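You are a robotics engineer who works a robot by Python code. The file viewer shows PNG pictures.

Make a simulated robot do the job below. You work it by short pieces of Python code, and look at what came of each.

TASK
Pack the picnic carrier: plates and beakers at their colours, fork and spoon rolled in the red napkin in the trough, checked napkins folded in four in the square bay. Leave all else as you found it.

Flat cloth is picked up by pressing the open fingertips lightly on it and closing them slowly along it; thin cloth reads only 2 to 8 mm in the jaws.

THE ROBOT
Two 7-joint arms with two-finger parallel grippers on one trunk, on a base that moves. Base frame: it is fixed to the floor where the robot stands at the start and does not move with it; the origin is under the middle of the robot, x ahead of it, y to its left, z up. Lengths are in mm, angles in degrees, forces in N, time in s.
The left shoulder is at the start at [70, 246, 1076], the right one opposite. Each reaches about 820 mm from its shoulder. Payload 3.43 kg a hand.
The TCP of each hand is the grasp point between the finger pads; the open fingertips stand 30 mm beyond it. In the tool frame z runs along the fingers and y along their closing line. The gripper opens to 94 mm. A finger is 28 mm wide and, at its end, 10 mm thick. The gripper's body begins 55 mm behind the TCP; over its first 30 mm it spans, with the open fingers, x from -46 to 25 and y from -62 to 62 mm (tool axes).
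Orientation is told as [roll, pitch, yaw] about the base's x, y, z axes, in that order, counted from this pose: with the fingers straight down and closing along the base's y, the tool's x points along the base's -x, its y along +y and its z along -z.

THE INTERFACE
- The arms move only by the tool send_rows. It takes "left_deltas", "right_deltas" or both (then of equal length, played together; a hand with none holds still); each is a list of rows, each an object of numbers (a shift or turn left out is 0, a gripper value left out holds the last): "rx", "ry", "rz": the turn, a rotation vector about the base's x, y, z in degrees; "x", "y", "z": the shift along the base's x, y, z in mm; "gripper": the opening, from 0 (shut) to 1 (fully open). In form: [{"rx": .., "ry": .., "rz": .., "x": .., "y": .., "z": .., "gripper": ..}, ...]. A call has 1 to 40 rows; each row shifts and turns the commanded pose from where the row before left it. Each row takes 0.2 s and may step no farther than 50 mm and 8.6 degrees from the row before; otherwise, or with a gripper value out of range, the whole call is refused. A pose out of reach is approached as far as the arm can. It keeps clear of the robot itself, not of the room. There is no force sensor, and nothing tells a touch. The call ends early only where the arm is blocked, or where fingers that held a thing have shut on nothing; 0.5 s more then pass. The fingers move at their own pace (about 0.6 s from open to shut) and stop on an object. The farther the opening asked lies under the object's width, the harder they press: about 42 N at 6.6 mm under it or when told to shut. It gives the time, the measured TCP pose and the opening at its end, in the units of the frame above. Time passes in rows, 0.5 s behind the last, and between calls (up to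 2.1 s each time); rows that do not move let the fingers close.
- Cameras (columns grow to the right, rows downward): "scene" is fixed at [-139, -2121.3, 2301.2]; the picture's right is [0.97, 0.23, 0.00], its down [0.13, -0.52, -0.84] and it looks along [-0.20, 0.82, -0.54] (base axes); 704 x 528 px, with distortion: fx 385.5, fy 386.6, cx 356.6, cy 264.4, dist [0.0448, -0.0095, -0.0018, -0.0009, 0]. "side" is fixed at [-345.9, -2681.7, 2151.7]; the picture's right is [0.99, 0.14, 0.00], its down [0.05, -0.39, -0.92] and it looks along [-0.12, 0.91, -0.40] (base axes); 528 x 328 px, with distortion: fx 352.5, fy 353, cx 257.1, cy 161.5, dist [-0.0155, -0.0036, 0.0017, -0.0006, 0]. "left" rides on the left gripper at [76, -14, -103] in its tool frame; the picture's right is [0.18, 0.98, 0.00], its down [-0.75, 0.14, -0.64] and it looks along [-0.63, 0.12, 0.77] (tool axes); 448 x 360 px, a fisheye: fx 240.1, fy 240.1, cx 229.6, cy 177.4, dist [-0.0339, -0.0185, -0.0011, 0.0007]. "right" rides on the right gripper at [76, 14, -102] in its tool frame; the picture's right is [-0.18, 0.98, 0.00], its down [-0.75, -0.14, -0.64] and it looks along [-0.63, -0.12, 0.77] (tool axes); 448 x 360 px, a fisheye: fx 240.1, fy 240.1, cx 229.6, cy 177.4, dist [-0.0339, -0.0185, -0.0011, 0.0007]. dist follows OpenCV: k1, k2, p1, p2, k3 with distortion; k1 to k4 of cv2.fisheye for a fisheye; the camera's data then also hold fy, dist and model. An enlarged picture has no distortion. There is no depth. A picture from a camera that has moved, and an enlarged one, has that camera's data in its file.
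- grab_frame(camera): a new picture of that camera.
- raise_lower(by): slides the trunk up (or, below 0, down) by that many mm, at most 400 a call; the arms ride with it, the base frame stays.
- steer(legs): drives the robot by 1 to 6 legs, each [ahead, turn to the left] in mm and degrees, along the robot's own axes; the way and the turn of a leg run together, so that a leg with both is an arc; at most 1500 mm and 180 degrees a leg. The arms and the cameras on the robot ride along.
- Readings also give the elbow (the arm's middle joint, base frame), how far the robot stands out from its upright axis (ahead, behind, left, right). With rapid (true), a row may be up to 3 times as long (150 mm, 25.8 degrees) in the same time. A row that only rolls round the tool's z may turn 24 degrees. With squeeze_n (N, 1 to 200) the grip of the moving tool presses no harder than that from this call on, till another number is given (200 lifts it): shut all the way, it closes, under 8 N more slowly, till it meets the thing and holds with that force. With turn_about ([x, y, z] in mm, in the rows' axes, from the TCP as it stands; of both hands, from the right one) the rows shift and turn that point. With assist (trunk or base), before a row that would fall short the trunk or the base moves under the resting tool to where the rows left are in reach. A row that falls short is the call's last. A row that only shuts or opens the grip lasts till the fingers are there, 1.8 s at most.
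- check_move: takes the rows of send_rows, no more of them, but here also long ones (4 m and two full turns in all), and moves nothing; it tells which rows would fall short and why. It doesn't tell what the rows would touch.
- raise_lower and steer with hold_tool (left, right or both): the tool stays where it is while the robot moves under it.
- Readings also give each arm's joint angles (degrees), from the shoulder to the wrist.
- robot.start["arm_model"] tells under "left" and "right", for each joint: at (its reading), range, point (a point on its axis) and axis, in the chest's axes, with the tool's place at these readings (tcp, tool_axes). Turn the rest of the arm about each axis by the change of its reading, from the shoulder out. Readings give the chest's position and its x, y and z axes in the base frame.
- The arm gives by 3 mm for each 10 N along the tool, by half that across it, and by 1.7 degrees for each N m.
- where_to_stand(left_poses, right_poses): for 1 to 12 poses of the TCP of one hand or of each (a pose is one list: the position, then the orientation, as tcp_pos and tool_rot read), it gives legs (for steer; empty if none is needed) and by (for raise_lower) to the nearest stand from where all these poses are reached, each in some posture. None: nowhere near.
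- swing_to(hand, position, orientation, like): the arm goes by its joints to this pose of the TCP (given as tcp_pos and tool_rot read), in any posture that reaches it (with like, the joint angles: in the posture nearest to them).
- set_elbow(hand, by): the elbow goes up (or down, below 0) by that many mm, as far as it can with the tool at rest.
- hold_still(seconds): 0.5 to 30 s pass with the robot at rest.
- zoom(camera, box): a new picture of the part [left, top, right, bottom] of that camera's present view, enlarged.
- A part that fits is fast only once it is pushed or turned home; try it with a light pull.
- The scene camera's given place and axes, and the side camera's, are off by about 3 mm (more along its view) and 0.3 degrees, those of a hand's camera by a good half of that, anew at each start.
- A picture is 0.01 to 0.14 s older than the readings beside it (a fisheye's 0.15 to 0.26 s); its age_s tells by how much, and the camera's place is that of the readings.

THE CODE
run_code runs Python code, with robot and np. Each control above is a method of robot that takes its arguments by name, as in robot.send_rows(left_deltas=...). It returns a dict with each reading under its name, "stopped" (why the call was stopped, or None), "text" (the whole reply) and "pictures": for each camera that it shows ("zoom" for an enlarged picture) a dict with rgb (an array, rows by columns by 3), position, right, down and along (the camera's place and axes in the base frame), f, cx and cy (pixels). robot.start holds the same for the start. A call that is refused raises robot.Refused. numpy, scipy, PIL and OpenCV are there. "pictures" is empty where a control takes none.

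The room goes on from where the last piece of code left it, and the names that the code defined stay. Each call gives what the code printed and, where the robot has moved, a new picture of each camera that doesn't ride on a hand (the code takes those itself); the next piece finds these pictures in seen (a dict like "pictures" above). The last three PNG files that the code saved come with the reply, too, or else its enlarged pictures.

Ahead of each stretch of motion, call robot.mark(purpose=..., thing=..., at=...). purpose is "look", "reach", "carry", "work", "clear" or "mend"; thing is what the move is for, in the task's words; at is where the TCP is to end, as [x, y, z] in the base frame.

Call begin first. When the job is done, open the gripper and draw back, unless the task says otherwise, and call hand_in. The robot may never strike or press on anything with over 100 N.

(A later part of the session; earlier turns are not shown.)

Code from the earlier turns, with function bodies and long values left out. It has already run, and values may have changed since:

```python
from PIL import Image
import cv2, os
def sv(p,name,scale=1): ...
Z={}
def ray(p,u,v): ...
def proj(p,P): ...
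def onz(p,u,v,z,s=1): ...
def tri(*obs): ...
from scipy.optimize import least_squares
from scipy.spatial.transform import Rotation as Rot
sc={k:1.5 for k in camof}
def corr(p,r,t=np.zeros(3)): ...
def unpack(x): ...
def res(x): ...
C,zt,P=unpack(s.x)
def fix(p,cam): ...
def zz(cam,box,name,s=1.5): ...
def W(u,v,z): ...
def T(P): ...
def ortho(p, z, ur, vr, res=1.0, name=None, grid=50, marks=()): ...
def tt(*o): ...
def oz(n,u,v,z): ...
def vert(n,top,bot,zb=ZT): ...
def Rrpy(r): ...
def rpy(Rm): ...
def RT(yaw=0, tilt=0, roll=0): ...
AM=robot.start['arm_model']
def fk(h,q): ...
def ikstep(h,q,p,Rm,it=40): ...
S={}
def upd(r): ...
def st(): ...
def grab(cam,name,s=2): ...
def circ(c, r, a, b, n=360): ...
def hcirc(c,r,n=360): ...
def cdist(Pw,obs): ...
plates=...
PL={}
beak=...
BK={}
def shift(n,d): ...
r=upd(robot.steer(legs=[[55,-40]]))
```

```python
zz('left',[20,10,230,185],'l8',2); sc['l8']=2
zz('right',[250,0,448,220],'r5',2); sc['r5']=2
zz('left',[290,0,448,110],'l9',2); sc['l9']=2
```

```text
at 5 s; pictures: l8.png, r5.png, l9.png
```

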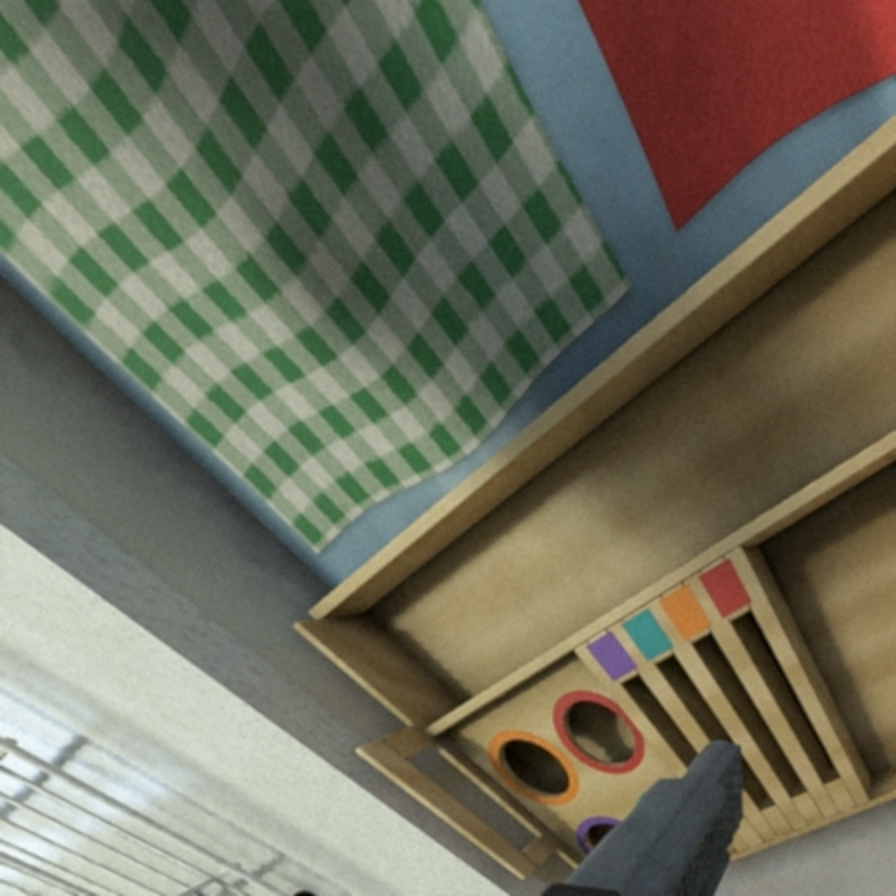

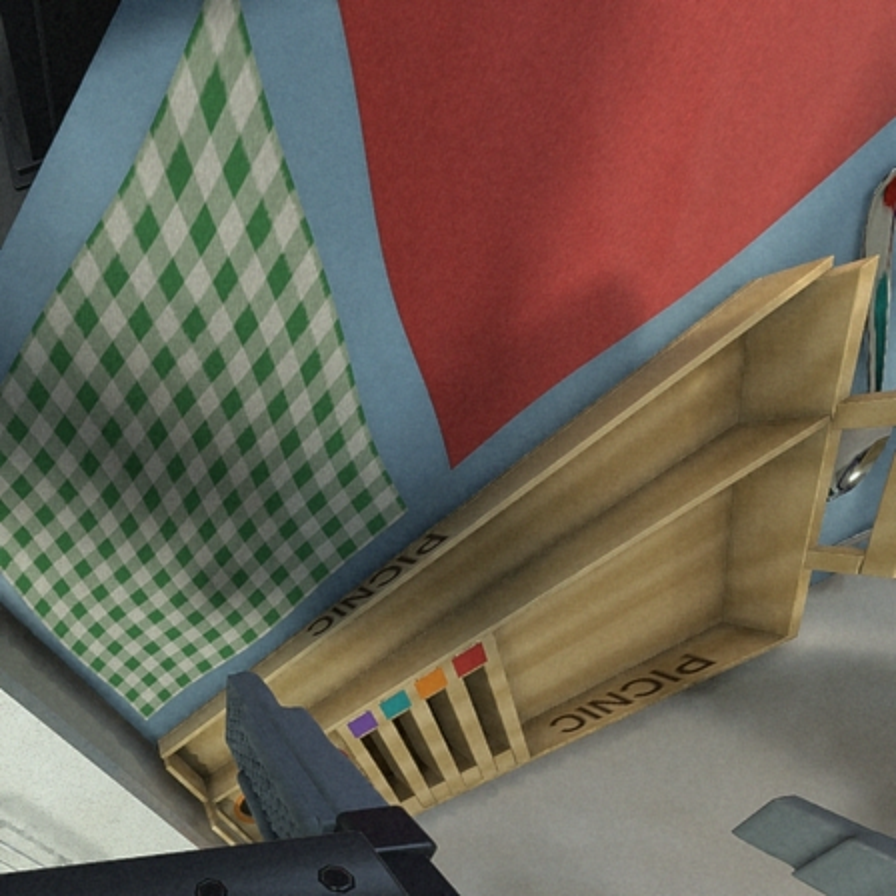

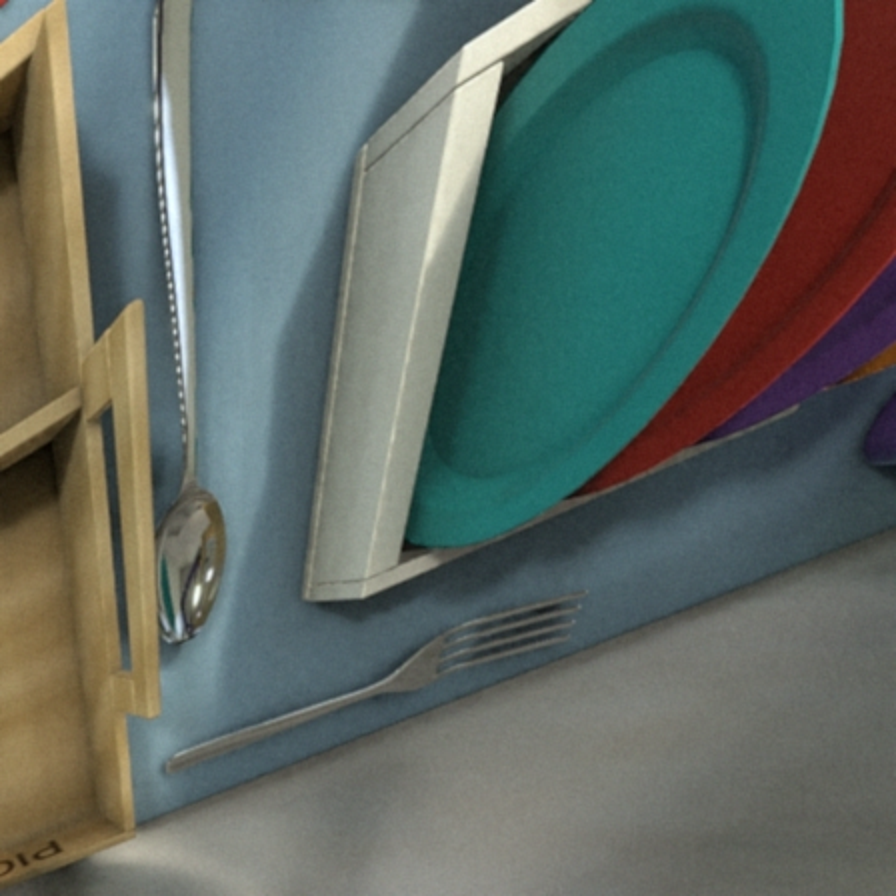

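```python
print('rFR',tt(('l8',678,231),('r5',452,469)),T(P['rFR']),oz('l8',678,231,824),oz('r5',452,469,824))
print('gFL',tt(('l8',631,287),('r5',408,511)),T(P['gFL']),oz('l8',631,287,824),oz('r5',408,511,824))
print('gFR',tt(('l8',316,553),('r5',146,720)))
print('redlabel',tt(('l8',726,588),('r5',469,659)),'purple',tt(('l8',611,656),('r5',363,723)))
print('rack',oz('l9',463,47,865),oz('l5',134,150,865),oz('l9',361,145,823),oz('l9',304,599,823))
print('carrier FL top',tt(('l9',134,831),('r5',796,636)),'front L top',tt(('l9',62,3),('r5',879,256)))
zz('left',[45,65,135,175],'l10',2); sc['l10']=2
zz('left',[90,20,235,165],'l11',2); sc['l11']=2
_=ortho(Z['L2'],875,(740,1060),(-340,200),0.5,'o2',grid=20)
```

```text
rFR (array([731.,  11., 823.]), [0.7, 0.7]) [729.12   6.9  824.34] [732.   10.4 824. ] [730.2  10.8 824. ]
gFL (array([735., -22., 824.]), [0.7, 0.7]) [733.   -24.75 824.34] [735.4 -22.1 824. ] [734.5 -21.1 824. ]
gFR (array([ 733., -293.,  824.]), [0.9, 0.9])
redlabel (array([859., -38., 874.]), [0.4, 0.4]) purple (array([ 859., -128.,  875.]), [1.1, 1.1])
rack [817.3 276.3 865. ] [818.3 273.9 865. ] [816.7 277.3 823. ] [954.8 275.7 823. ]
carrier FL top (array([1023.,  161.,  876.]), [0.9, 0.9]) front L top (array([765., 160., 875.]), [1.2, 1.2])
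at 5 s; pictures: l10.png, l11.png, o2.png
```

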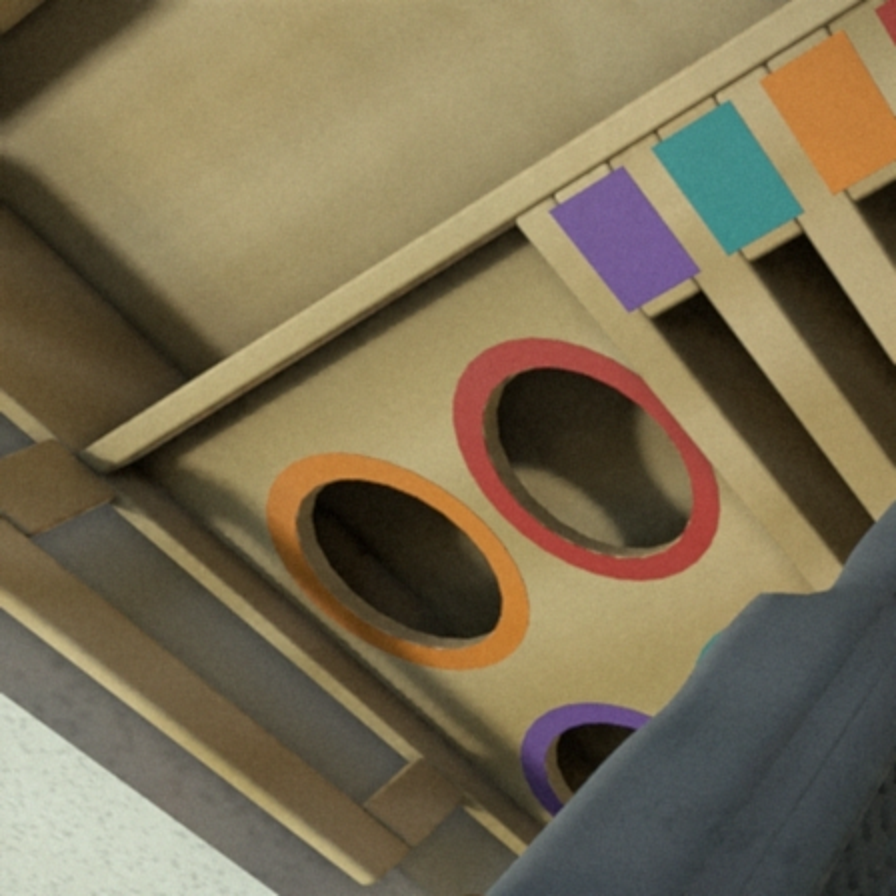

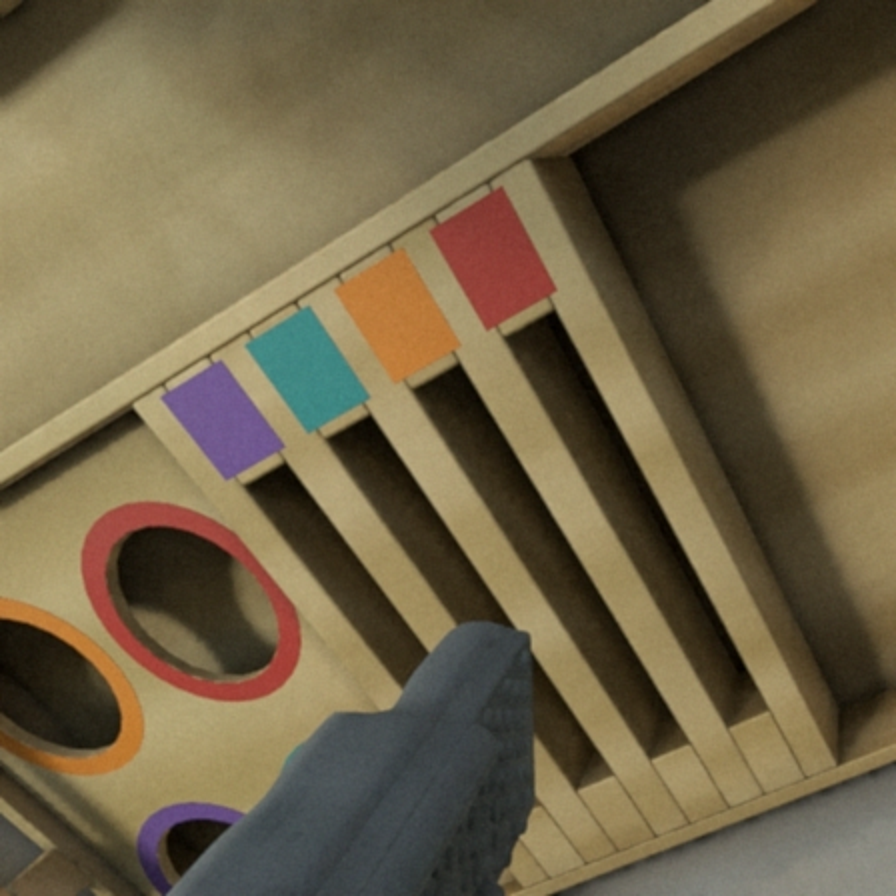

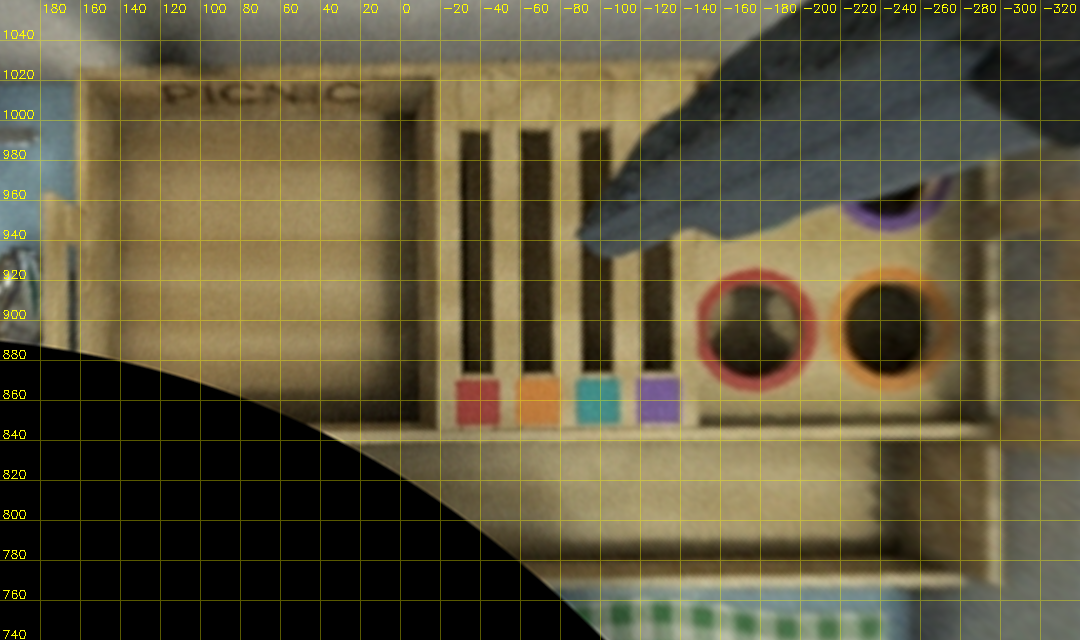

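```python
def pcirc(x,r,d):
    n=Rot.from_euler('xz',[x[4],x[5]],degrees=True).apply([0,1,0]); return circ(x[:3]+n*d,r,x[4],x[5])
for k,o in dict(purple={'l5':[(558,400),(552,480),(533,590),(510,690),(497,725)]},orange={'l5':[(704,440),(706,490),(702,560),(685,650),(645,745)]},red={'l5':[(411,355),(405,450),(380,600),(352,690)]}).items():
    s=least_squares(lambda y:cdist(pcirc(PL[k],*y),o),[39,9]); print(k,'bottom',s.x,np.abs(s.fun).max())
for k,pp in dict(purple=[(537,362),(463,747)],red=[(390,320),(312,717)],orange=[(685,403),(613,775)]).items():
    s=least_squares(lambda y:cdist(pcirc(PL[k],*y),{'l5':pp}),[47,4]); print(k,'rim back',s.x)
sc['l9']=2
Z['l9m']=dict(Z['l9']); Z['l9m']['position']=Z['l9']['position']-W(-.5,2.5,0); sc['l9m']=2
s=least_squares(lambda y:cdist(pcirc(PL['teal'],*y),{'l9m':[(700,12),(768,90),(735,240),(620,400),(480,478),(427,430),(600,55)],'s10':[(530,343),(380,385),(296,490),(670,410),(706,510)]}),[47,2]); print('rim inner front',s.x,np.abs(s.fun).max())
rings={'red':{'l10':[(483,420),(540,367),(620,395),(693,490),(645,559),(545,530)]},'orange':{'l10':[(295,525),(350,478),(440,510),(503,600),(460,648),(365,622)]},'purple':{'l10':[(546,765),(590,723),(562,803),(630,729)]}}
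Z['s2m']=dict(Z['s2']); Z['s2m']['position']=Z['s2']['position']+W(1.7,3.4,0)
rings['red']['s2m']=[(495,598),(532,575),(595,595),(633,640),(597,656),(530,636)]
rings['teal']={'s2m':[(713,640),(750,619),(815,638),(855,685),(815,703),(750,683)]}
HO={}
for k,c0 in dict(red=(895,-185),orange=(895,-255),purple=(977,-255),teal=(977,-185)).items():
    s=least_squares(lambda x:np.r_[cdist(hcirc(x[:3],x[3]),rings[k]),(x[2]-865.5)/(3 if k=='red' else .1),(x[3]-24.3)/1],[*c0,866,24]); HO[k]=s.x; print(k,s.x,np.abs(s.fun).max())
print('handle L',tt(('l9',140,299),('s2m',303,39)),tt(('l9',160,714),('s2m',585,86)))
for zq in(900,905,910): print('handle R',oz('l8',356,750,zq),oz('l8',522,878,zq))
print('R end wall top',oz('l8',294,626,875),oz('l8',427,730,875),'front wall',oz('l8',309,612,856))
# wall corner (vertical line)
def az(n,u,v):
    s=sc.get(n,1.5); o,d=ray(Z[n],(u+.5)/s-.5,(v+.5)/s-.5); return T(o)[:2],T(d)[:2]/np.linalg.norm(d[:2])
for a,b in [(az('r3',760,850),az('s1',850,108)),(az('r3',700,795),az('s11',767,60))]:
    t=np.linalg.solve(np.c_[a[1],-b[1]],b[0]-a[0]); print('wall corner',a[0]+t[0]*a[1])
```

```text
purple bottom [61.94 11.66] 0.422738516814349
orange bottom [40.14 11.58] 0.6847781440405613
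red bottom [43.4  10.98] 0.6460884327493743
purple rim back [57.95  3.9 ]
red rim back [134.26  15.15]
orange rim back [48.75  4.5 ]
rim inner front [45.63  6.84] 10.40728398977291
red [ 896.95 -184.72  865.84   25.23] 0.933352291519253
orange [ 897.4  -254.99  865.5    25.27] 0.9718090413897009
purple [ 979.24 -254.84  865.5    24.41] 0.28834536283776474
teal [ 976.79 -184.78  865.5    24.89] 0.5920083180955906
handle L (array([834., 160., 916.]), [0.2, 0.2]) (array([952., 162., 916.]), [0.4, 0.4])
handle R [ 835.8 -320.7  900. ] [ 961.6 -319.8  900. ]
handle R [ 836.5 -313.9  905. ] [ 959.9 -313.   905. ]
handle R [ 837.1 -307.   910. ] [ 958.3 -306.1  910. ]
R end wall top [ 769.1 -298.9  875. ] [ 843.7 -290.3  875. ] front wall [ 762.  -302.7  856. ]
wall corner [1043.25  612.33]
wall corner [1048.77  622.41]
at 5 s; pictures: none, as the robot has not moved
```

```python
from scipy.spatial.transform import Slerp
CMD={}
def sync(hs=('left','right')):
    for h in hs:
        g=CMD[h][2] if h in CMD else 1.0
        CMD[h]=(np.array(S[h+'_tcp_pos'],float),Rrpy(S[h+'_tool_rot']),g)
sync()
def wp(p=None,R=None,g=None,v=220,b=40): return dict(p=p,R=R,g=g,v=v,b=b)
def plan(paths,acc=450,wmax=38,start=None):
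    """paths: hand -> list of wp (table frame p, g in mm). returns rows per hand and the poses"""
    start=start or CMD; hs=list(paths); n=len(paths[hs[0]]); K={}
    for h in hs:
        p,Rm,g=start[h]; Ps=[p];Rs=[Rm];Gs=[g]
        for w in paths[h]:
            Ps.append(Ps[-1] if w['p'] is None else W(*w['p'])); Rs.append(Rs[-1] if w['R'] is None else w['R']); Gs.append(Gs[-1] if w['g'] is None else min(1,w['g']/94.1))
        K[h]=(np.array(Ps),Rot.from_matrix(np.array(Rs)),np.array(Gs))
    ws=paths[hs[0]]
    Ls=np.array([max(max(np.linalg.norm(K[h][0][i+1]-K[h][0][i]),np.degrees((K[h][1][i+1]*K[h][1][i].inv()).magnitude())*3,1) for h in hs) for i in range(n)])
    cs=np.r_[0,np.cumsum(Ls)]; s=np.linspace(0,cs[-1],max(60,int(cs[-1]*2)))
    D={}
    for h in hs:
        Ps,Rs,Gs=K[h]; sl=Slerp(cs,Rs); lin=lambda x:np.stack([np.interp(x,cs,Ps[:,k]) for k in range(3)],-1)
        Pd=lin(s); Qd=sl(np.clip(s,0,cs[-1])).as_quat()
        for i in range(1,n):
            b=min(ws[i-1]['b'],Ls[i-1]*.5,Ls[i]*.5)
            if b<=0: continue
            m=np.where(np.abs(s-cs[i])<b)[0]
            if len(m)==0: continue
            t=((s[m]-cs[i]+b)/(2*b))[:,None]
            Pd[m]=(1-t)**2*lin(cs[i]-b)+2*t*(1-t)*Ps[i]+t**2*lin(cs[i]+b)
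            a=(sl(max(cs[i]-b,0))*Rs[i].inv()).as_rotvec(); c=(sl(min(cs[i]+b,cs[-1]))*Rs[i].inv()).as_rotvec()
            Qd[m]=(Rot.from_rotvec((1-t)**2*a+t**2*c)*Rs[i]).as_quat()
        D[h]=(Pd,Rot.from_quat(Qd),np.interp(s,cs,Gs))
    ds=s[1]-s[0]; seg=np.clip(np.searchsorted(cs,s[:-1]+ds/2)-1,0,n-1); vm=np.array([w['v'] for w in ws],float)[seg]
    for h in hs:
        dp=np.linalg.norm(np.diff(D[h][0],axis=0),axis=1); da=np.degrees((D[h][1][1:]*D[h][1][:-1].inv()).magnitude())
        vm=np.minimum(vm,np.minimum(235*ds/np.maximum(dp,1e-9),wmax*ds/np.maximum(da,1e-9)))
    v=np.r_[0,np.minimum(vm[1:],vm[:-1]),0]
    for i in range(1,len(v)): v[i]=min(v[i],np.sqrt(v[i-1]**2+2*acc*ds))
    for i in range(len(v)-2,-1,-1): v[i]=min(v[i],np.sqrt(v[i+1]**2+2*acc*ds))
    t=np.r_[0,np.cumsum(2*ds/(v[1:]+v[:-1]))]; N=max(1,int(np.ceil(t[-1]/.2))); sr=np.interp(np.linspace(0,t[-1],N+1),t,s)
    rows={};poses={}
    for h in hs:
        Pd,Rd,Gd=D[h]; Pr=np.stack([np.interp(sr,s,Pd[:,k]) for k in range(3)],1); Rr=Slerp(s,Rd)(np.clip(sr,0,s[-1])); Gr=np.interp(sr,s,Gd)
        rr=[]
        for i in range(N):
            d=Pr[i+1]-Pr[i]; a=np.degrees((Rr[i+1]*Rr[i].inv()).as_rotvec())
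            row=dict(x=float(d[0]),y=float(d[1]),z=float(d[2]),rx=float(a[0]),ry=float(a[1]),rz=float(a[2]))
            if abs(Gr[i+1]-Gr[i])>1e-6: row['gripper']=float(np.clip(Gr[i+1],0,1))
            rr.append(row)
        rows[h]=rr; poses[h]=[(Pr[i+1],Rr[i+1].as_matrix(),Gr[i+1]) for i in range(N)]
    return rows,poses
def chest(): return np.array(S['chest position']),np.array(S['chest axes']).T
def simq(h,poses,q=None):
    c,A=chest(); q=S[h+'_joint angles'] if q is None else q; out=[]
    for p,Rm,g in poses:
        q,e=ikstep(h,q,A.T@(p-c),A.T@Rm); out.append((q,e,T(A@fk(h,q)[2][3]+c)))
    return out
def check(**paths):
    rows,poses=plan(paths); N=len(next(iter(rows.values())))
    k=int(np.ceil(N/40)); rr={}
    for h in rows:
        ps=[CMD[h]]+poses[h]; idx=list(range(0,N,k))+[N]; L_=[]
        for a,b in zip(idx[:-1],idx[1:]):
            d=ps[b][0]-ps[a][0]; w=np.degrees(Rot.from_matrix(ps[b][1]@ps[a][1].T).as_rotvec())
            L_.append(dict(x=d[0],y=d[1],z=d[2],rx=w[0],ry=w[1],rz=w[2]))
        rr[h+'_deltas']=L_
        o=simq(h,poses[h]); Q=np.array([x[0] for x in o]); E=np.array([x[2] for x in o])
        print(h,'rows',N,'qmin',Q.min(0).round(),'qmax',Q.max(0).round(),'err',round(max(x[1] for x in o),1),'elbow v',E[:,1].min().round(),E[:,1].max().round(),'z',E[:,2].min().round())
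    print(robot.check_move(**rr)['text'])
def go(acc=450,wmax=38,quiet=False,kw={},**paths):
    rows,poses=plan(paths,acc,wmax); N=len(next(iter(rows.values())))
    for a in range(0,N,40):
        r=upd(robot.send_rows(**{h+'_deltas':rows[h][a:a+40] for h in rows},**kw))
        for h in rows: CMD[h]=poses[h][min(a+40,N)-1]
        bad=[h for h in rows if np.linalg.norm(np.array(S[h+'_tcp_pos'])-CMD[h][0])>8]
        if r['stopped'] or bad:
            print('!!',r['stopped'],bad,r['text'][:600]); sync(list(rows)); st(); raise RuntimeError('stopped')
    if not quiet:
        for h in rows: print(h,'at',T(S[h+'_tcp_pos']).round(1),'err',(T(S[h+'_tcp_pos'])-T(CMD[h][0])).round(1),'w',S[h+'_gripper_width'],'elb',T(S[h+'_elbow']).round(0),'q',np.round(S[h+'_joint angles']).astype(int).tolist(),'cz',S['chest position'][2])
    return r
def grip(sq=None,**gs):
    kw={h+'_deltas':[{'gripper':min(1,g/94.1)}] for h,g in gs.items()}
    if sq: kw['squeeze_n']=sq
    r=upd(robot.send_rows(**kw))
    for h,g in gs.items(): CMD[h]=(CMD[h][0],CMD[h][1],min(1,g/94.1)); print(h,'width',S[h+'_gripper_width'],'at',T(S[h+'_tcp_pos']).round(1),r['stopped'])
def mk(purpose,thing,p): robot.mark(purpose=purpose,thing=thing,at=[round(float(x),1) for x in W(*p)])
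def tipz(Rm): return T(Rm[:,2])
print(tipz(RT(0,0,7)))
Rp=RT(0,0,7)
def plate_tcp(top,Rm,depth=12): return np.array(top,float)-(30-depth)*tipz(Rm)
tp=plate_tcp([886.5,299.6+2.5+2,947],Rp); print(tp)
check(left=[wp(tp-45*tipz(Rp),Rp,24),wp(tp,v=80)])
```

```text
[ 0.    0.12 -0.99]
[886.5  301.91 964.87]
left rows 12 qmin [ 106.   54.   31.   97.  -24. -164.   66.] qmax [ 170.  115.   99.  122.  -10. -112.  118.] err 0.1 elbow v 312.0 459.0 z 1020.0
every row is in reach
at 5 s; pictures: scene, side
```

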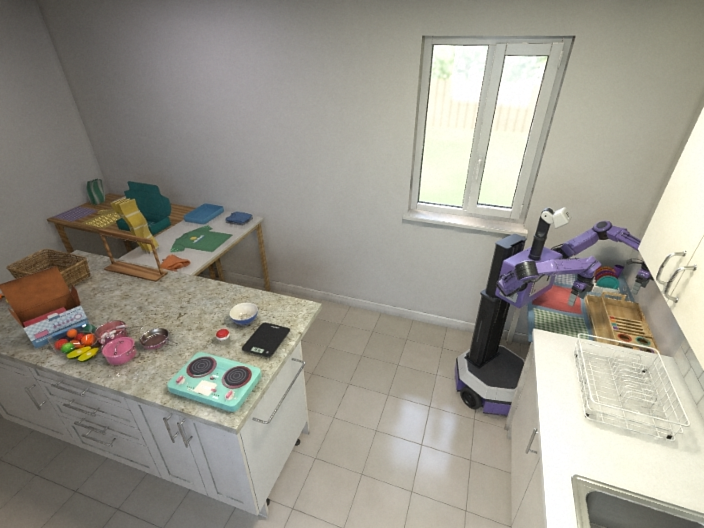

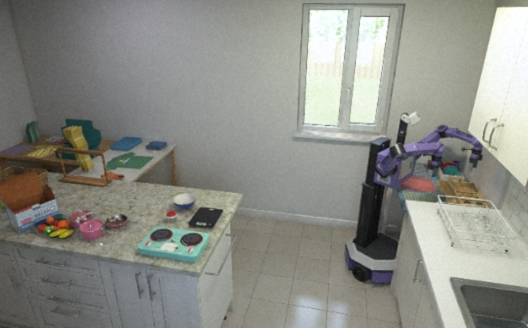

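```python
def swivel(h,p,Rm,dz=0,n=40,c=None,A=None,seed=0,show=True):
    if c is None: c,A=chest()
    c=c+np.array([0,0,dz]); lo,hi=np.array(AM[h]['range']).T; rng=np.random.default_rng(seed); out=[]
    for i in range(n):
        q0=np.clip(np.array(AM[h]['at'])+rng.normal(0,45,7),lo+5,hi-5)
        q,e=ikstep(h,q0,A.T@(W(*p)-c),A.T@Rm,60)
        if e<.5 and q[5]<0: out.append((np.minimum(q-lo,hi-q).min(),T(A@fk(h,q)[2][3]+c),q))
    if not out:
        if show: print('  none')
        return None
    out.sort(key=lambda x:-x[0]); E=np.array([o[1] for o in out])
    if show: print('  best margin',round(out[0][0]),'elbow',out[0][1].round(),'q',out[0][2].round(),'| elbow v',E[:,1].min().round(),E[:,1].max().round())
    return out[0]
for dz in(0,100):
    print('dz',dz)
    for nm,p,Rm in [('teal plate up',(887,300,1060),Rp),('orange plate',(888,407,965),Rp),('orange plate up',(888,407,1060),Rp),('purple slot up',(934,-128,1040),RT(0,0,11)),('purple bk',(988,528,905),RT(10,12)),('orange bk',(770,501,905),RT(0,12)),('teal bk',(768,335,905),RT(0,12)),('purple hole',(978,-255,910),RT(-10,12)),('purple hole up',(978,-255,990),RT(-10,12)),('orange hole',(897,-255,910),RT(-80,12))]:
        print(nm,end=''); swivel('left',p,Rm,dz,n=25)
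```

```text
dz 0
teal plate up  best margin 3 elbow [ 640.  459. 1112.] q [  78.  111.  129.  114.   -8. -161.  111.] | elbow v 140.0 459.0
orange plate  best margin 22 elbow [ 573.  474. 1079.] q [  91.  125.  102.  112.  -44. -133.   68.] | elbow v 234.0 474.0
orange plate up  best margin 9 elbow [ 593.  470. 1113.] q [  80.  121.  123.  105.  -20. -155.   84.] | elbow v 196.0 470.0
purple slot up  best margin 42 elbow [ 792.  140. 1232.] q [ 128.   24.   54.   72.  -16. -119.  109.] | elbow v 52.0 148.0
purple bk  best margin 31 elbow [ 619.  467. 1064.] q [  97.  116.   90.   78.  -65. -100.   36.] | elbow v 349.0 467.0
orange bk  best margin 0 elbow [ 661.  275. 1329.] q [170.  22. -95. 120.  49. -45. -78.] | elbow v 275.0 275.0
teal bk  none
purple hole  best margin 38 elbow [ 814.   63. 1087.] q [  92.   15.   89.   55.  -66. -104.   96.] | elbow v -24.0 63.0
purple hole up  best margin 36 elbow [ 806.   56. 1125.] q [ 100.   13.   91.   50.  -58. -113.   98.] | elbow v -8.0 56.0
orange hole  best margin 49 elbow [ 832.  114. 1079.] q [ 90.  26.  93.  77. -62. -97.  35.] | elbow v 35.0 114.0
dz 100
teal plate up  best margin 22 elbow [ 620.  467. 1176.] q [  93.  115.  100.  122.  -39. -136.   90.] | elbow v 190.0 467.0
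orange plate  best margin 21 elbow [ 565.  475. 1169.] q [  92.  126.   85.  114.  -63. -110.   56.] | elbow v 292.0 475.0
orange plate up  best margin 22 elbow [ 572.  474. 1178.] q [  91.  125.  101.  112.  -45. -131.   68.] | elbow v 236.0 474.0
purple slot up  best margin 52 elbow [ 818.  146. 1282.] q [ 117.   29.   58.   79.  -32. -108.  109.] | elbow v 33.0 157.0
purple bk  best margin 32 elbow [ 624.  465. 1153.] q [ 98. 115.  72.  76. -70. -80.  28.] | elbow v 382.0 465.0
orange bk  best margin 0 elbow [ 519.  423. 1340.] q [ 42. 147.  77. 118. -48. -32. -10.] | elbow v 335.0 423.0
teal bk  none
purple hole  best margin 37 elbow [ 809.   59. 1137.] q [ 82.  14.  89.  52. -77. -93.  92.] | elbow v -42.0 59.0
purple hole up  best margin 38 elbow [ 815.   64. 1178.] q [  90.   15.   89.   55.  -68. -101.   95.] | elbow v -28.0 64.0
orange hole  best margin 48 elbow [ 828.  112. 1128.] q [ 80.  25.  92.  75. -74. -87.  30.] | elbow v 5.0 113.0
at 5 s; pictures: none, as the robot has not moved
```

```python
for dz in(0,60,110):
    print('dz',dz)
    for nm,p,Rm in [('orange bk',(770,501,905),RT(0,0)),('orange bk up',(770,501,1000),RT(0,0)),('teal bk',(768,335,905),RT(0,0)),('teal bk up',(768,335,990),RT(0,0)),('teal bk lean',(768,335,905),RT(-45,-10)),('red bk',(854,471,905),RT(0,0)),('teal hole',(978,-185,905),RT(-48,0)),('teal hole up',(978,-185,1020),RT(-48,0)),('orange hole',(897,-255,905),RT(-80,0))]:
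        print(nm,end=''); swivel('left',p,Rm,dz,n=25)
```

```text
dz 0
orange bk  best margin 0 elbow [ 666.  279. 1325.] q [170.  24. -89. 115.  27. -49. -54.] | elbow v 279.0 279.0
orange bk up  best margin 2 elbow [ 474.  462. 1036.] q [ 103.  145.  108.  111.  -19. -162.   70.] | elbow v 235.0 462.0
teal bk  best margin 0 elbow [ 623.  185. 1358.] q [170.   3. -69. 141.  25. -39. -38.] | elbow v 185.0 185.0
teal bk up  best margin 5 elbow [ 484.  467. 1058.] q [  97.  142.  109.  137.  -20. -142.   86.] | elbow v 123.0 467.0
teal bk lean  best margin 4 elbow [ 497.  470. 1055.] q [  96.  140.   90.  140.  -41. -135.   38.] | elbow v 186.0 470.0
red bk  best margin 12 elbow [ 529.  467. 1011.] q [ 110.  135.   88.  107.  -51. -134.   54.] | elbow v 288.0 474.0
teal hole  best margin 49 elbow [ 832.  118. 1098.] q [  95.   26.   84.   62.  -49. -108.   56.] | elbow v 37.0 118.0
teal hole up  best margin 45 elbow [ 815.  105. 1167.] q [ 110.   22.   76.   55.  -31. -118.   57.] | elbow v 55.0 106.0
orange hole  best margin 40 elbow [ 818.   71. 1079.] q [  90.   17.   93.   64.  -54. -113.   39.] | elbow v 7.0 71.0
dz 60
orange bk  best margin 0 elbow [ 684.  313. 1360.] q [170.  33. -88. 115.  26. -38. -58.] | elbow v 313.0 313.0
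orange bk up  best margin 0 elbow [ 656.  261. 1396.] q [170.  19. -90. 114.  28. -55. -51.] | elbow v 261.0 261.0
teal bk  best margin 0 elbow [ 462.  461. 1151.] q [ 85. 147.  83. 141. -66. -97.  57.] | elbow v 244.0 461.0
teal bk up  best margin 1 elbow [ 479.  456. 1059.] q [ 110.  146.   91.  141.  -33. -145.   86.] | elbow v 163.0 462.0
teal bk lean  best margin 5 elbow [ 496.  470. 1116.] q [  94.  140.   79.  139.  -60. -119.   28.] | elbow v 247.0 470.0
red bk  best margin 12 elbow [ 519.  474. 1125.] q [  92.  135.   83.  107.  -61. -103.   38.] | elbow v 320.0 474.0
teal hole  best margin 49 elbow [ 832.  117. 1109.] q [  84.   26.   93.   62.  -61. -107.   55.] | elbow v 24.0 117.0
teal hole up  best margin 48 elbow [ 827.  114. 1188.] q [ 102.   25.   82.   60.  -42. -114.   58.] | elbow v 48.0 114.0
orange hole  best margin 39 elbow [ 816.   71. 1106.] q [  84.   16.   93.   64.  -62. -108.   35.] | elbow v -7.0 71.0
dz 110
orange bk  best margin 1 elbow [ 470.  459. 1240.] q [ 74. 146.  76. 113. -65. -75.  19.] | elbow v 341.0 459.0
orange bk up  best margin 0 elbow [ 671.  288. 1430.] q [170.  26. -89. 115.  27. -46. -55.] | elbow v 288.0 288.0
teal bk  best margin 4 elbow [ 483.  466. 1215.] q [ 80. 143.  75. 138. -77. -83.  54.] | elbow v 294.0 466.0
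teal bk up  best margin 0 elbow [ 638.  208. 1462.] q [170.   8. -68. 141.  22. -32. -38.] | elbow v 208.0 208.0
teal bk lean  best margin 7 elbow [ 538.  469. 1246.] q [ 69. 133.  82. 137. -73. -87.  18.] | elbow v 297.0 472.0
red bk  best margin 14 elbow [ 529.  475. 1181.] q [ 89. 133.  76. 105. -67. -90.  32.] | elbow v 346.0 475.0
teal hole  best margin 48 elbow [ 828.  112. 1139.] q [  80.   25.   91.   59.  -66. -100.   51.] | elbow v 13.0 112.0
teal hole up  best margin 49 elbow [ 832.  118. 1211.] q [  96.   26.   84.   62.  -49. -108.   56.] | elbow v 38.0 118.0
orange hole  best margin 38 elbow [ 810.   68. 1130.] q [  78.   15.   93.   61.  -68. -102.   32.] | elbow v -19.0 68.0
at 5 s; pictures: none, as the robot has not moved
```

```python
def chk(h,*pl):
    ps=[CMD[h][:2]]+[(W(*p),Rm) for p,Rm in pl]; L_=[]
    for a,b in zip(ps[:-1],ps[1:]):
        d=b[0]-a[0]; w=np.degrees(Rot.from_matrix(b[1]@a[1].T).as_rotvec())
        L_.append(dict(x=d[0],y=d[1],z=d[2],rx=w[0],ry=w[1],rz=w[2]))
    return robot.check_move(**{h+'_deltas':L_})['text']
print('plate o',chk('left',((888,407,1020),Rp),((888,407,965),Rp),((888,407,1060),Rp),((934,-68,1060),Rp),((934,-68,965),Rp)))
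print('teal',chk('left',((768,335,980),RT(0)),((768,335,905),RT(0)),((768,335,1050),RT(0)),((978,-185,1060),RT(-48)),((978,-185,905),RT(-48))))
print('orange',chk('left',((770,501,980),RT(0)),((770,501,905),RT(0)),((770,501,1000),RT(0)),((800,-100,1000),RT(-80)),((897,-255,1000),RT(-80)),((897,-255,905),RT(-80))))
print('red',chk('left',((854,471,980),RT(0)),((854,471,905),RT(0)),((854,471,1000),RT(0))))
print('purple',chk('left',((988,528,980),RT(10,12)),((988,528,905),RT(10,12)),((988,528,1000),RT(10,12)),((960,-100,1060),RT(-10,12)),((978,-255,1000),RT(-10,12)),((978,-255,905),RT(-10,12))))
```

```text
plate o every row is in reach
teal left hand would fall short: row 2 (row 2: joint 2 at its end (1 is at the shoulder); short by 11.0 mm and 0.0 degrees; another posture of the arm reaches the last pose; with assist the robot looks for a place from which the rows are in reach)
orange left hand would fall short: row 4, 5, 6 (row 4: the arm would meet the robot's body; short by 394.0 mm and 52.0 degrees; another posture of the arm reaches the last pose; with assist the robot looks for a place from which the rows are in reach)
red every row is in reach
purple every row is in reach
at 5 s; pictures: scene, side
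```

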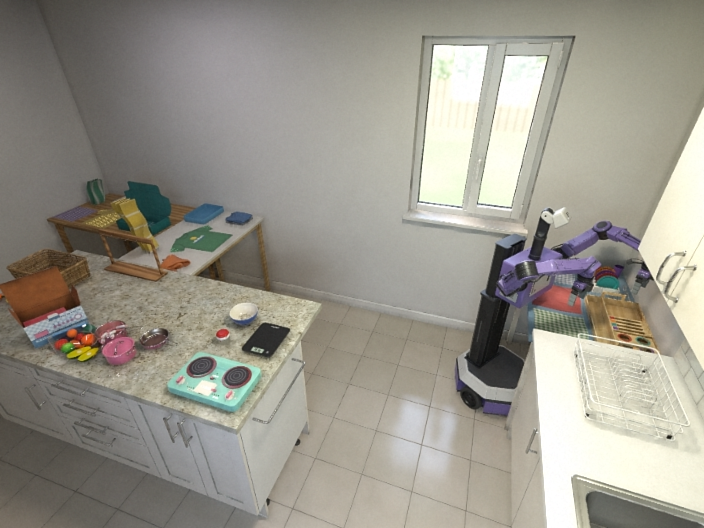

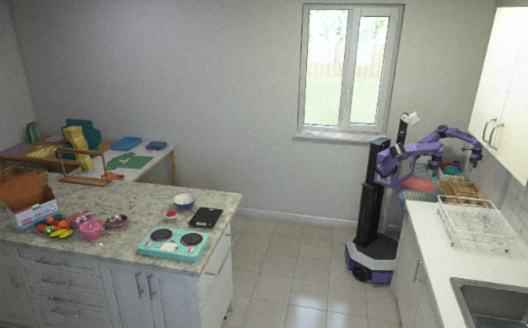

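```python
mk('reach','teal plate',tp)
upd(robot.raise_lower(by=80)); sync()
go(left=[wp(tp-40*tipz(Rp)+[0,-5,30],Rp,24),wp(tp-35*tipz(Rp),v=150)])
grab('left','La'); zz('left',[150,40,300,200],'la',2); sc['la']=2
```

```text
left at [886.7 297.4 999.8] err [ 0.2 -0.2  0.2] w 24.0 elb [ 624.  456. 1085.] q [124, 118, 72, 123, -41, -149, 99] cz 1156.0
at 9 s; pictures: scene, side, La.png, la.png
```

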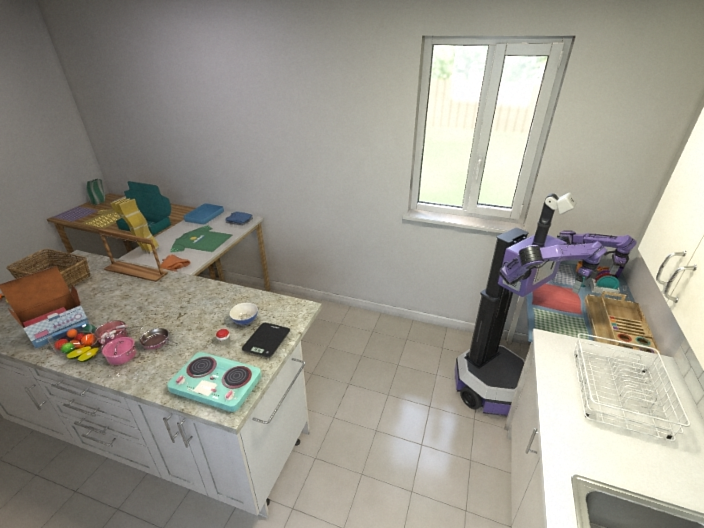

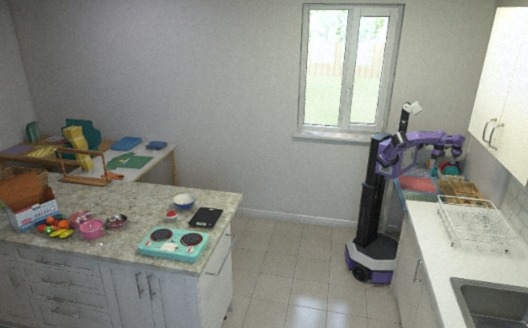

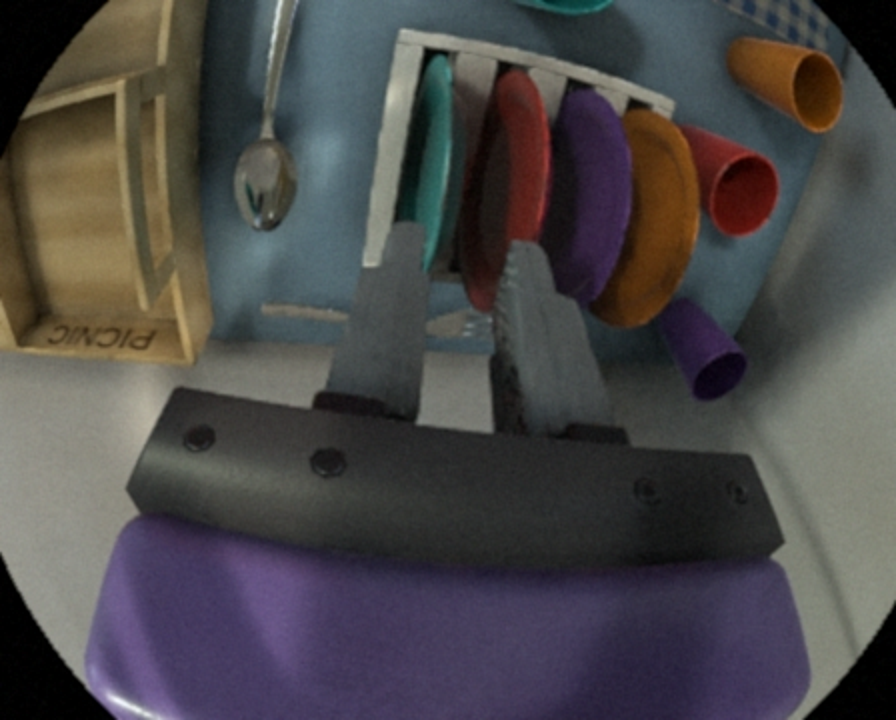

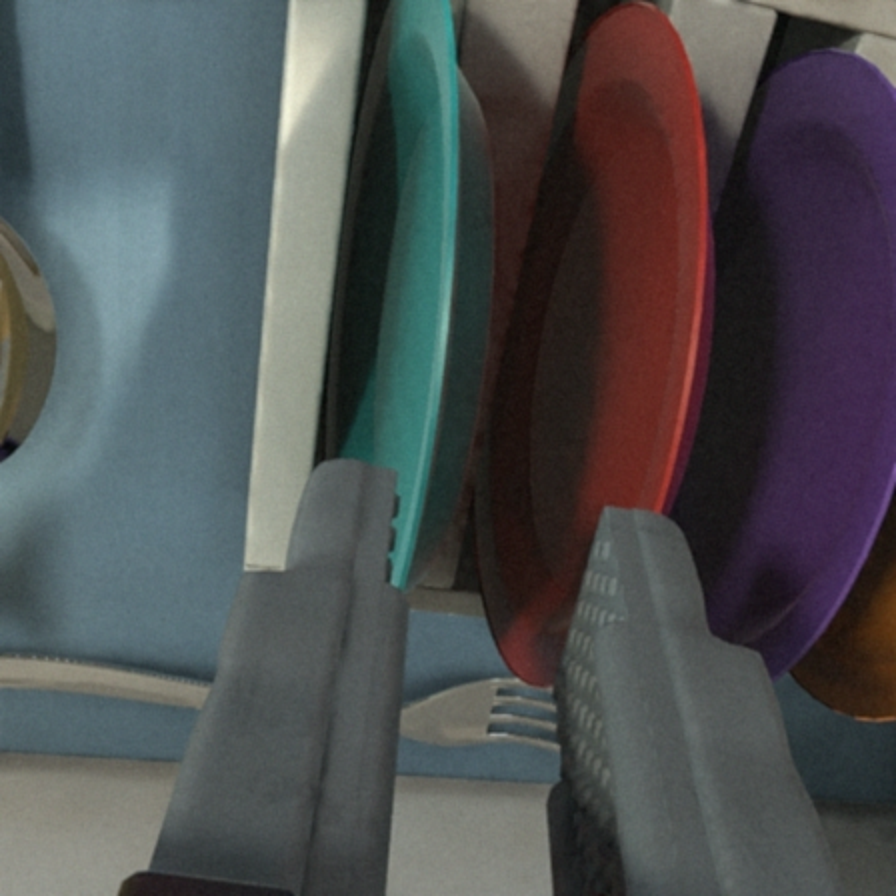

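```python
def ovl(n,curves,name='ov',pts=()):
    s=sc.get(n,1.5); im=np.array(Image.fromarray(Z[n]['rgb']).resize((int(Z[n]['rgb'].shape[1]*s),int(Z[n]['rgb'].shape[0]*s)),Image.BICUBIC))
    for c in curves:
        uv=(proj(Z[n],c)+.5)*s-.5
        for q in uv:
            if np.all(np.abs(q)<5000): cv2.circle(im,(int(round(q[0])),int(round(q[1]))),1,(255,255,0),-1)
    for p_ in pts:
        q=(proj(Z[n],p_)[0]+.5)*s-.5; cv2.drawMarker(im,(int(q[0]),int(q[1])),(0,255,0),cv2.MARKER_CROSS,14,1)
    Image.fromarray(im).save(name+'.png')
def tool(h,pl): return np.array(S[h+'_tcp_pos'])+np.atleast_2d(pl)@Rrpy(S[h+'_tool_rot']).T
def fingers(h,w=None):
    w=(w or S[h+'_gripper_width'])/2
    return tool(h,[[x,sg*w,30] for x in np.linspace(-14,14,15) for sg in(-1,1)]+[[14,sg*w,z] for z in np.linspace(-30,30,21) for sg in(-1,1)])
OFF=np.array([-.5,2.5,0])
ovl('la',[circ(x[:3]+OFF,*x[3:],n=120) for x in PL.values()]+[fingers('left')],pts=[tool('left',[0,0,30+23])[0]])
print(oz('La',400,29,865),oz('La',676,104,865))
```

```text
[816.  273.3 865. ] [820. 423. 865.]
at 9 s; pictures: ov.png
```

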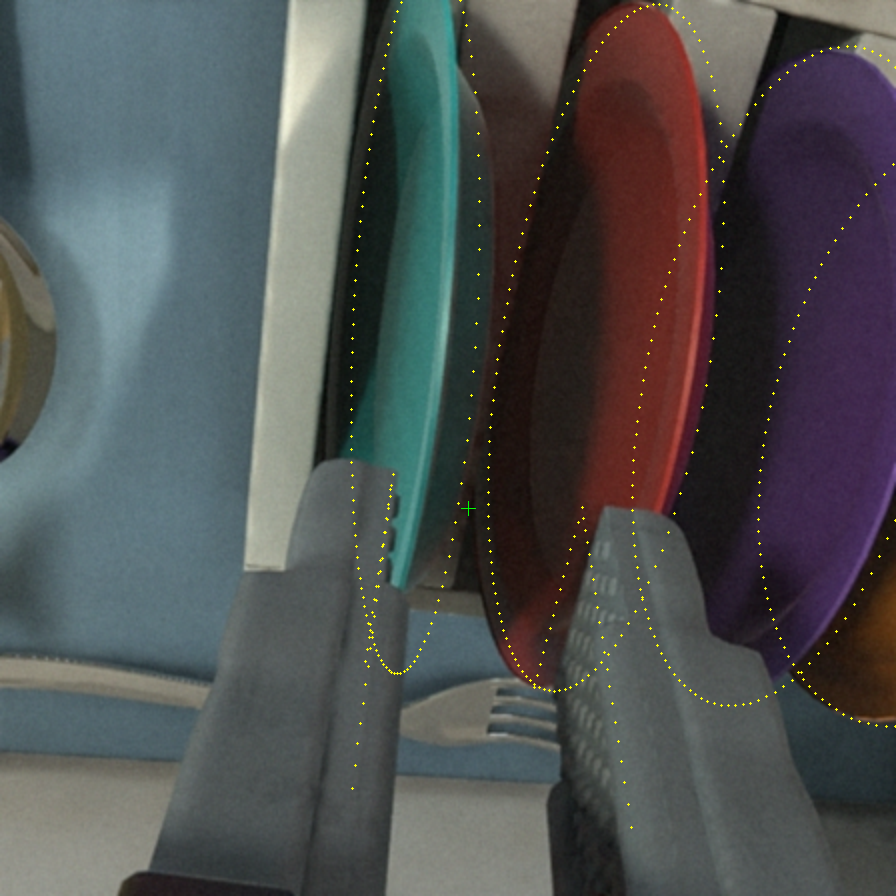

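```python
ob={'teal':{'la':[(447,20),(452,150),(447,300),(432,440),(400,587),(352,200),(335,400)]},
'red':{'la':[(635,3),(685,45),(703,200),(693,380),(665,500),(540,686),(490,630),(478,480),(520,250),(570,60)]},
'purple':{'la':[(830,50),(770,90),(775,680),(850,590),(890,495)],'La':[(632,170),(612,270),(585,89)]},
'orange':{'La':[(640,110),(690,150),(699,220),(680,295),(630,326),(592,310)]}}
for k,o in ob.items():
    x0=PL[k]
    f=lambda x:np.r_[cdist(circ(x[:3],60,x[3],x[4]),o)/.5,(x[0]-887)/1.5,(x[2]-887.5)/1,(x[3]+3.5)/2,x[4]/1.5]
    s=least_squares(f,[*x0[:3],x0[4],0]); PL[k]=np.r_[s.x[:3],60,s.x[3:]]; print(k,s.x,np.abs(s.fun).max().round(1),'top',T(circ(s.x[:3],60,*s.x[3:])[90]))
```

```text
teal [886.67 292.82 887.37  -3.42  -0.45] 1.0 top [886.7  296.39 947.26]
red [886.22 328.97 887.62  -3.33  -0.77] 4.4 top [886.26 332.46 947.52]
purple [886.24 366.6  887.23  -1.86  -0.41] 1.0 top [886.26 368.54 947.2 ]
orange [887.57 401.5  886.09  -5.76   0.61] 2.9 top [887.51 407.52 945.79]
at 9 s; pictures: none, as the robot has not moved
```

```python
tp=plate_tcp([886.6,297.7,947.2],Rp,13)
mk('reach','teal plate',tp)
go(left=[wp(tp-22*tipz(Rp),v=80,b=10),wp(tp,v=80)])
grip(sq=15,left=0)
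zz('left',[150,40,300,200],'lb',2); sc['lb']=2
```

```text
left at [887.2 295.3 964.9] err [ 0.6 -0.4  0.8] w 24.0 elb [ 618.  455. 1073.] q [126, 121, 65, 124, -52, -141, 92] cz 1155.6
left width 5.4 at [886.9 295.1 964.2] None
at 12 s; pictures: scene, side, lb.png
```

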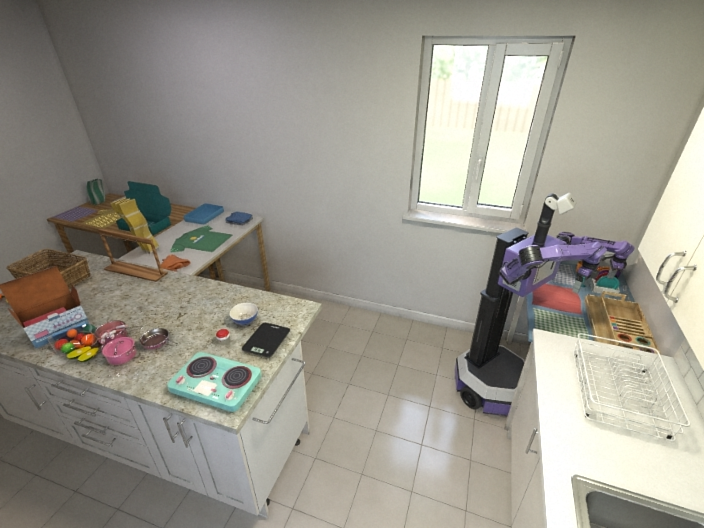

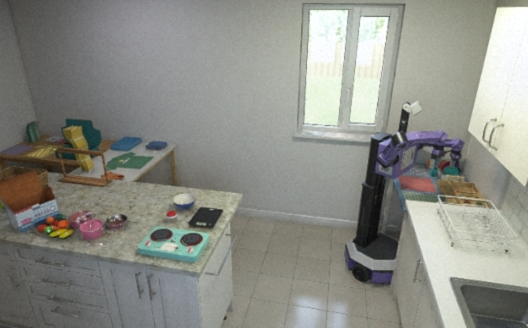

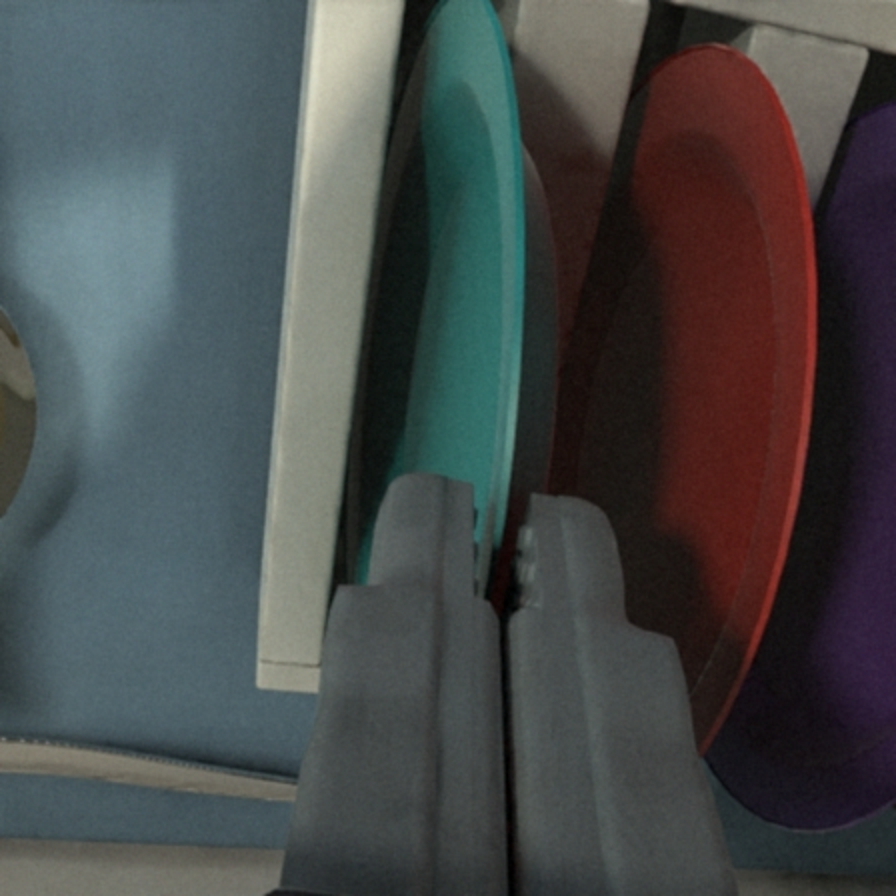

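```python
SL=dict(red=-38.5,orange=-68.5,teal=-98.5,purple=-128.5)
def rel(h='left'): return T(CMD[h][0])
p0=rel(); Rq=RT(0,0,7)
mk('carry','teal plate',(934,SL['teal']-4,968))
go(left=[wp(p0+[0,3,50],v=110,b=15),wp(p0+[5,3,112],v=200,b=40),wp((934,-60,1076),Rq,b=50),wp((934,SL['teal']-4,1040),v=150)])
grab('left','La'); zz('left',[150,0,330,190],'lb',2); zz('right',[330,60,448,220],'rb',2); sc['rb']=2
```

```text
left at [ 934.  -103.4 1040.2] err [-0.  -0.9  0.2] w 3.5 elb [ 840.  192. 1180.] q [95, 41, 95, 86, -39, -133, 128] cz 1156.8
at 15 s; pictures: scene, side, La.png, lb.png, rb.png
```

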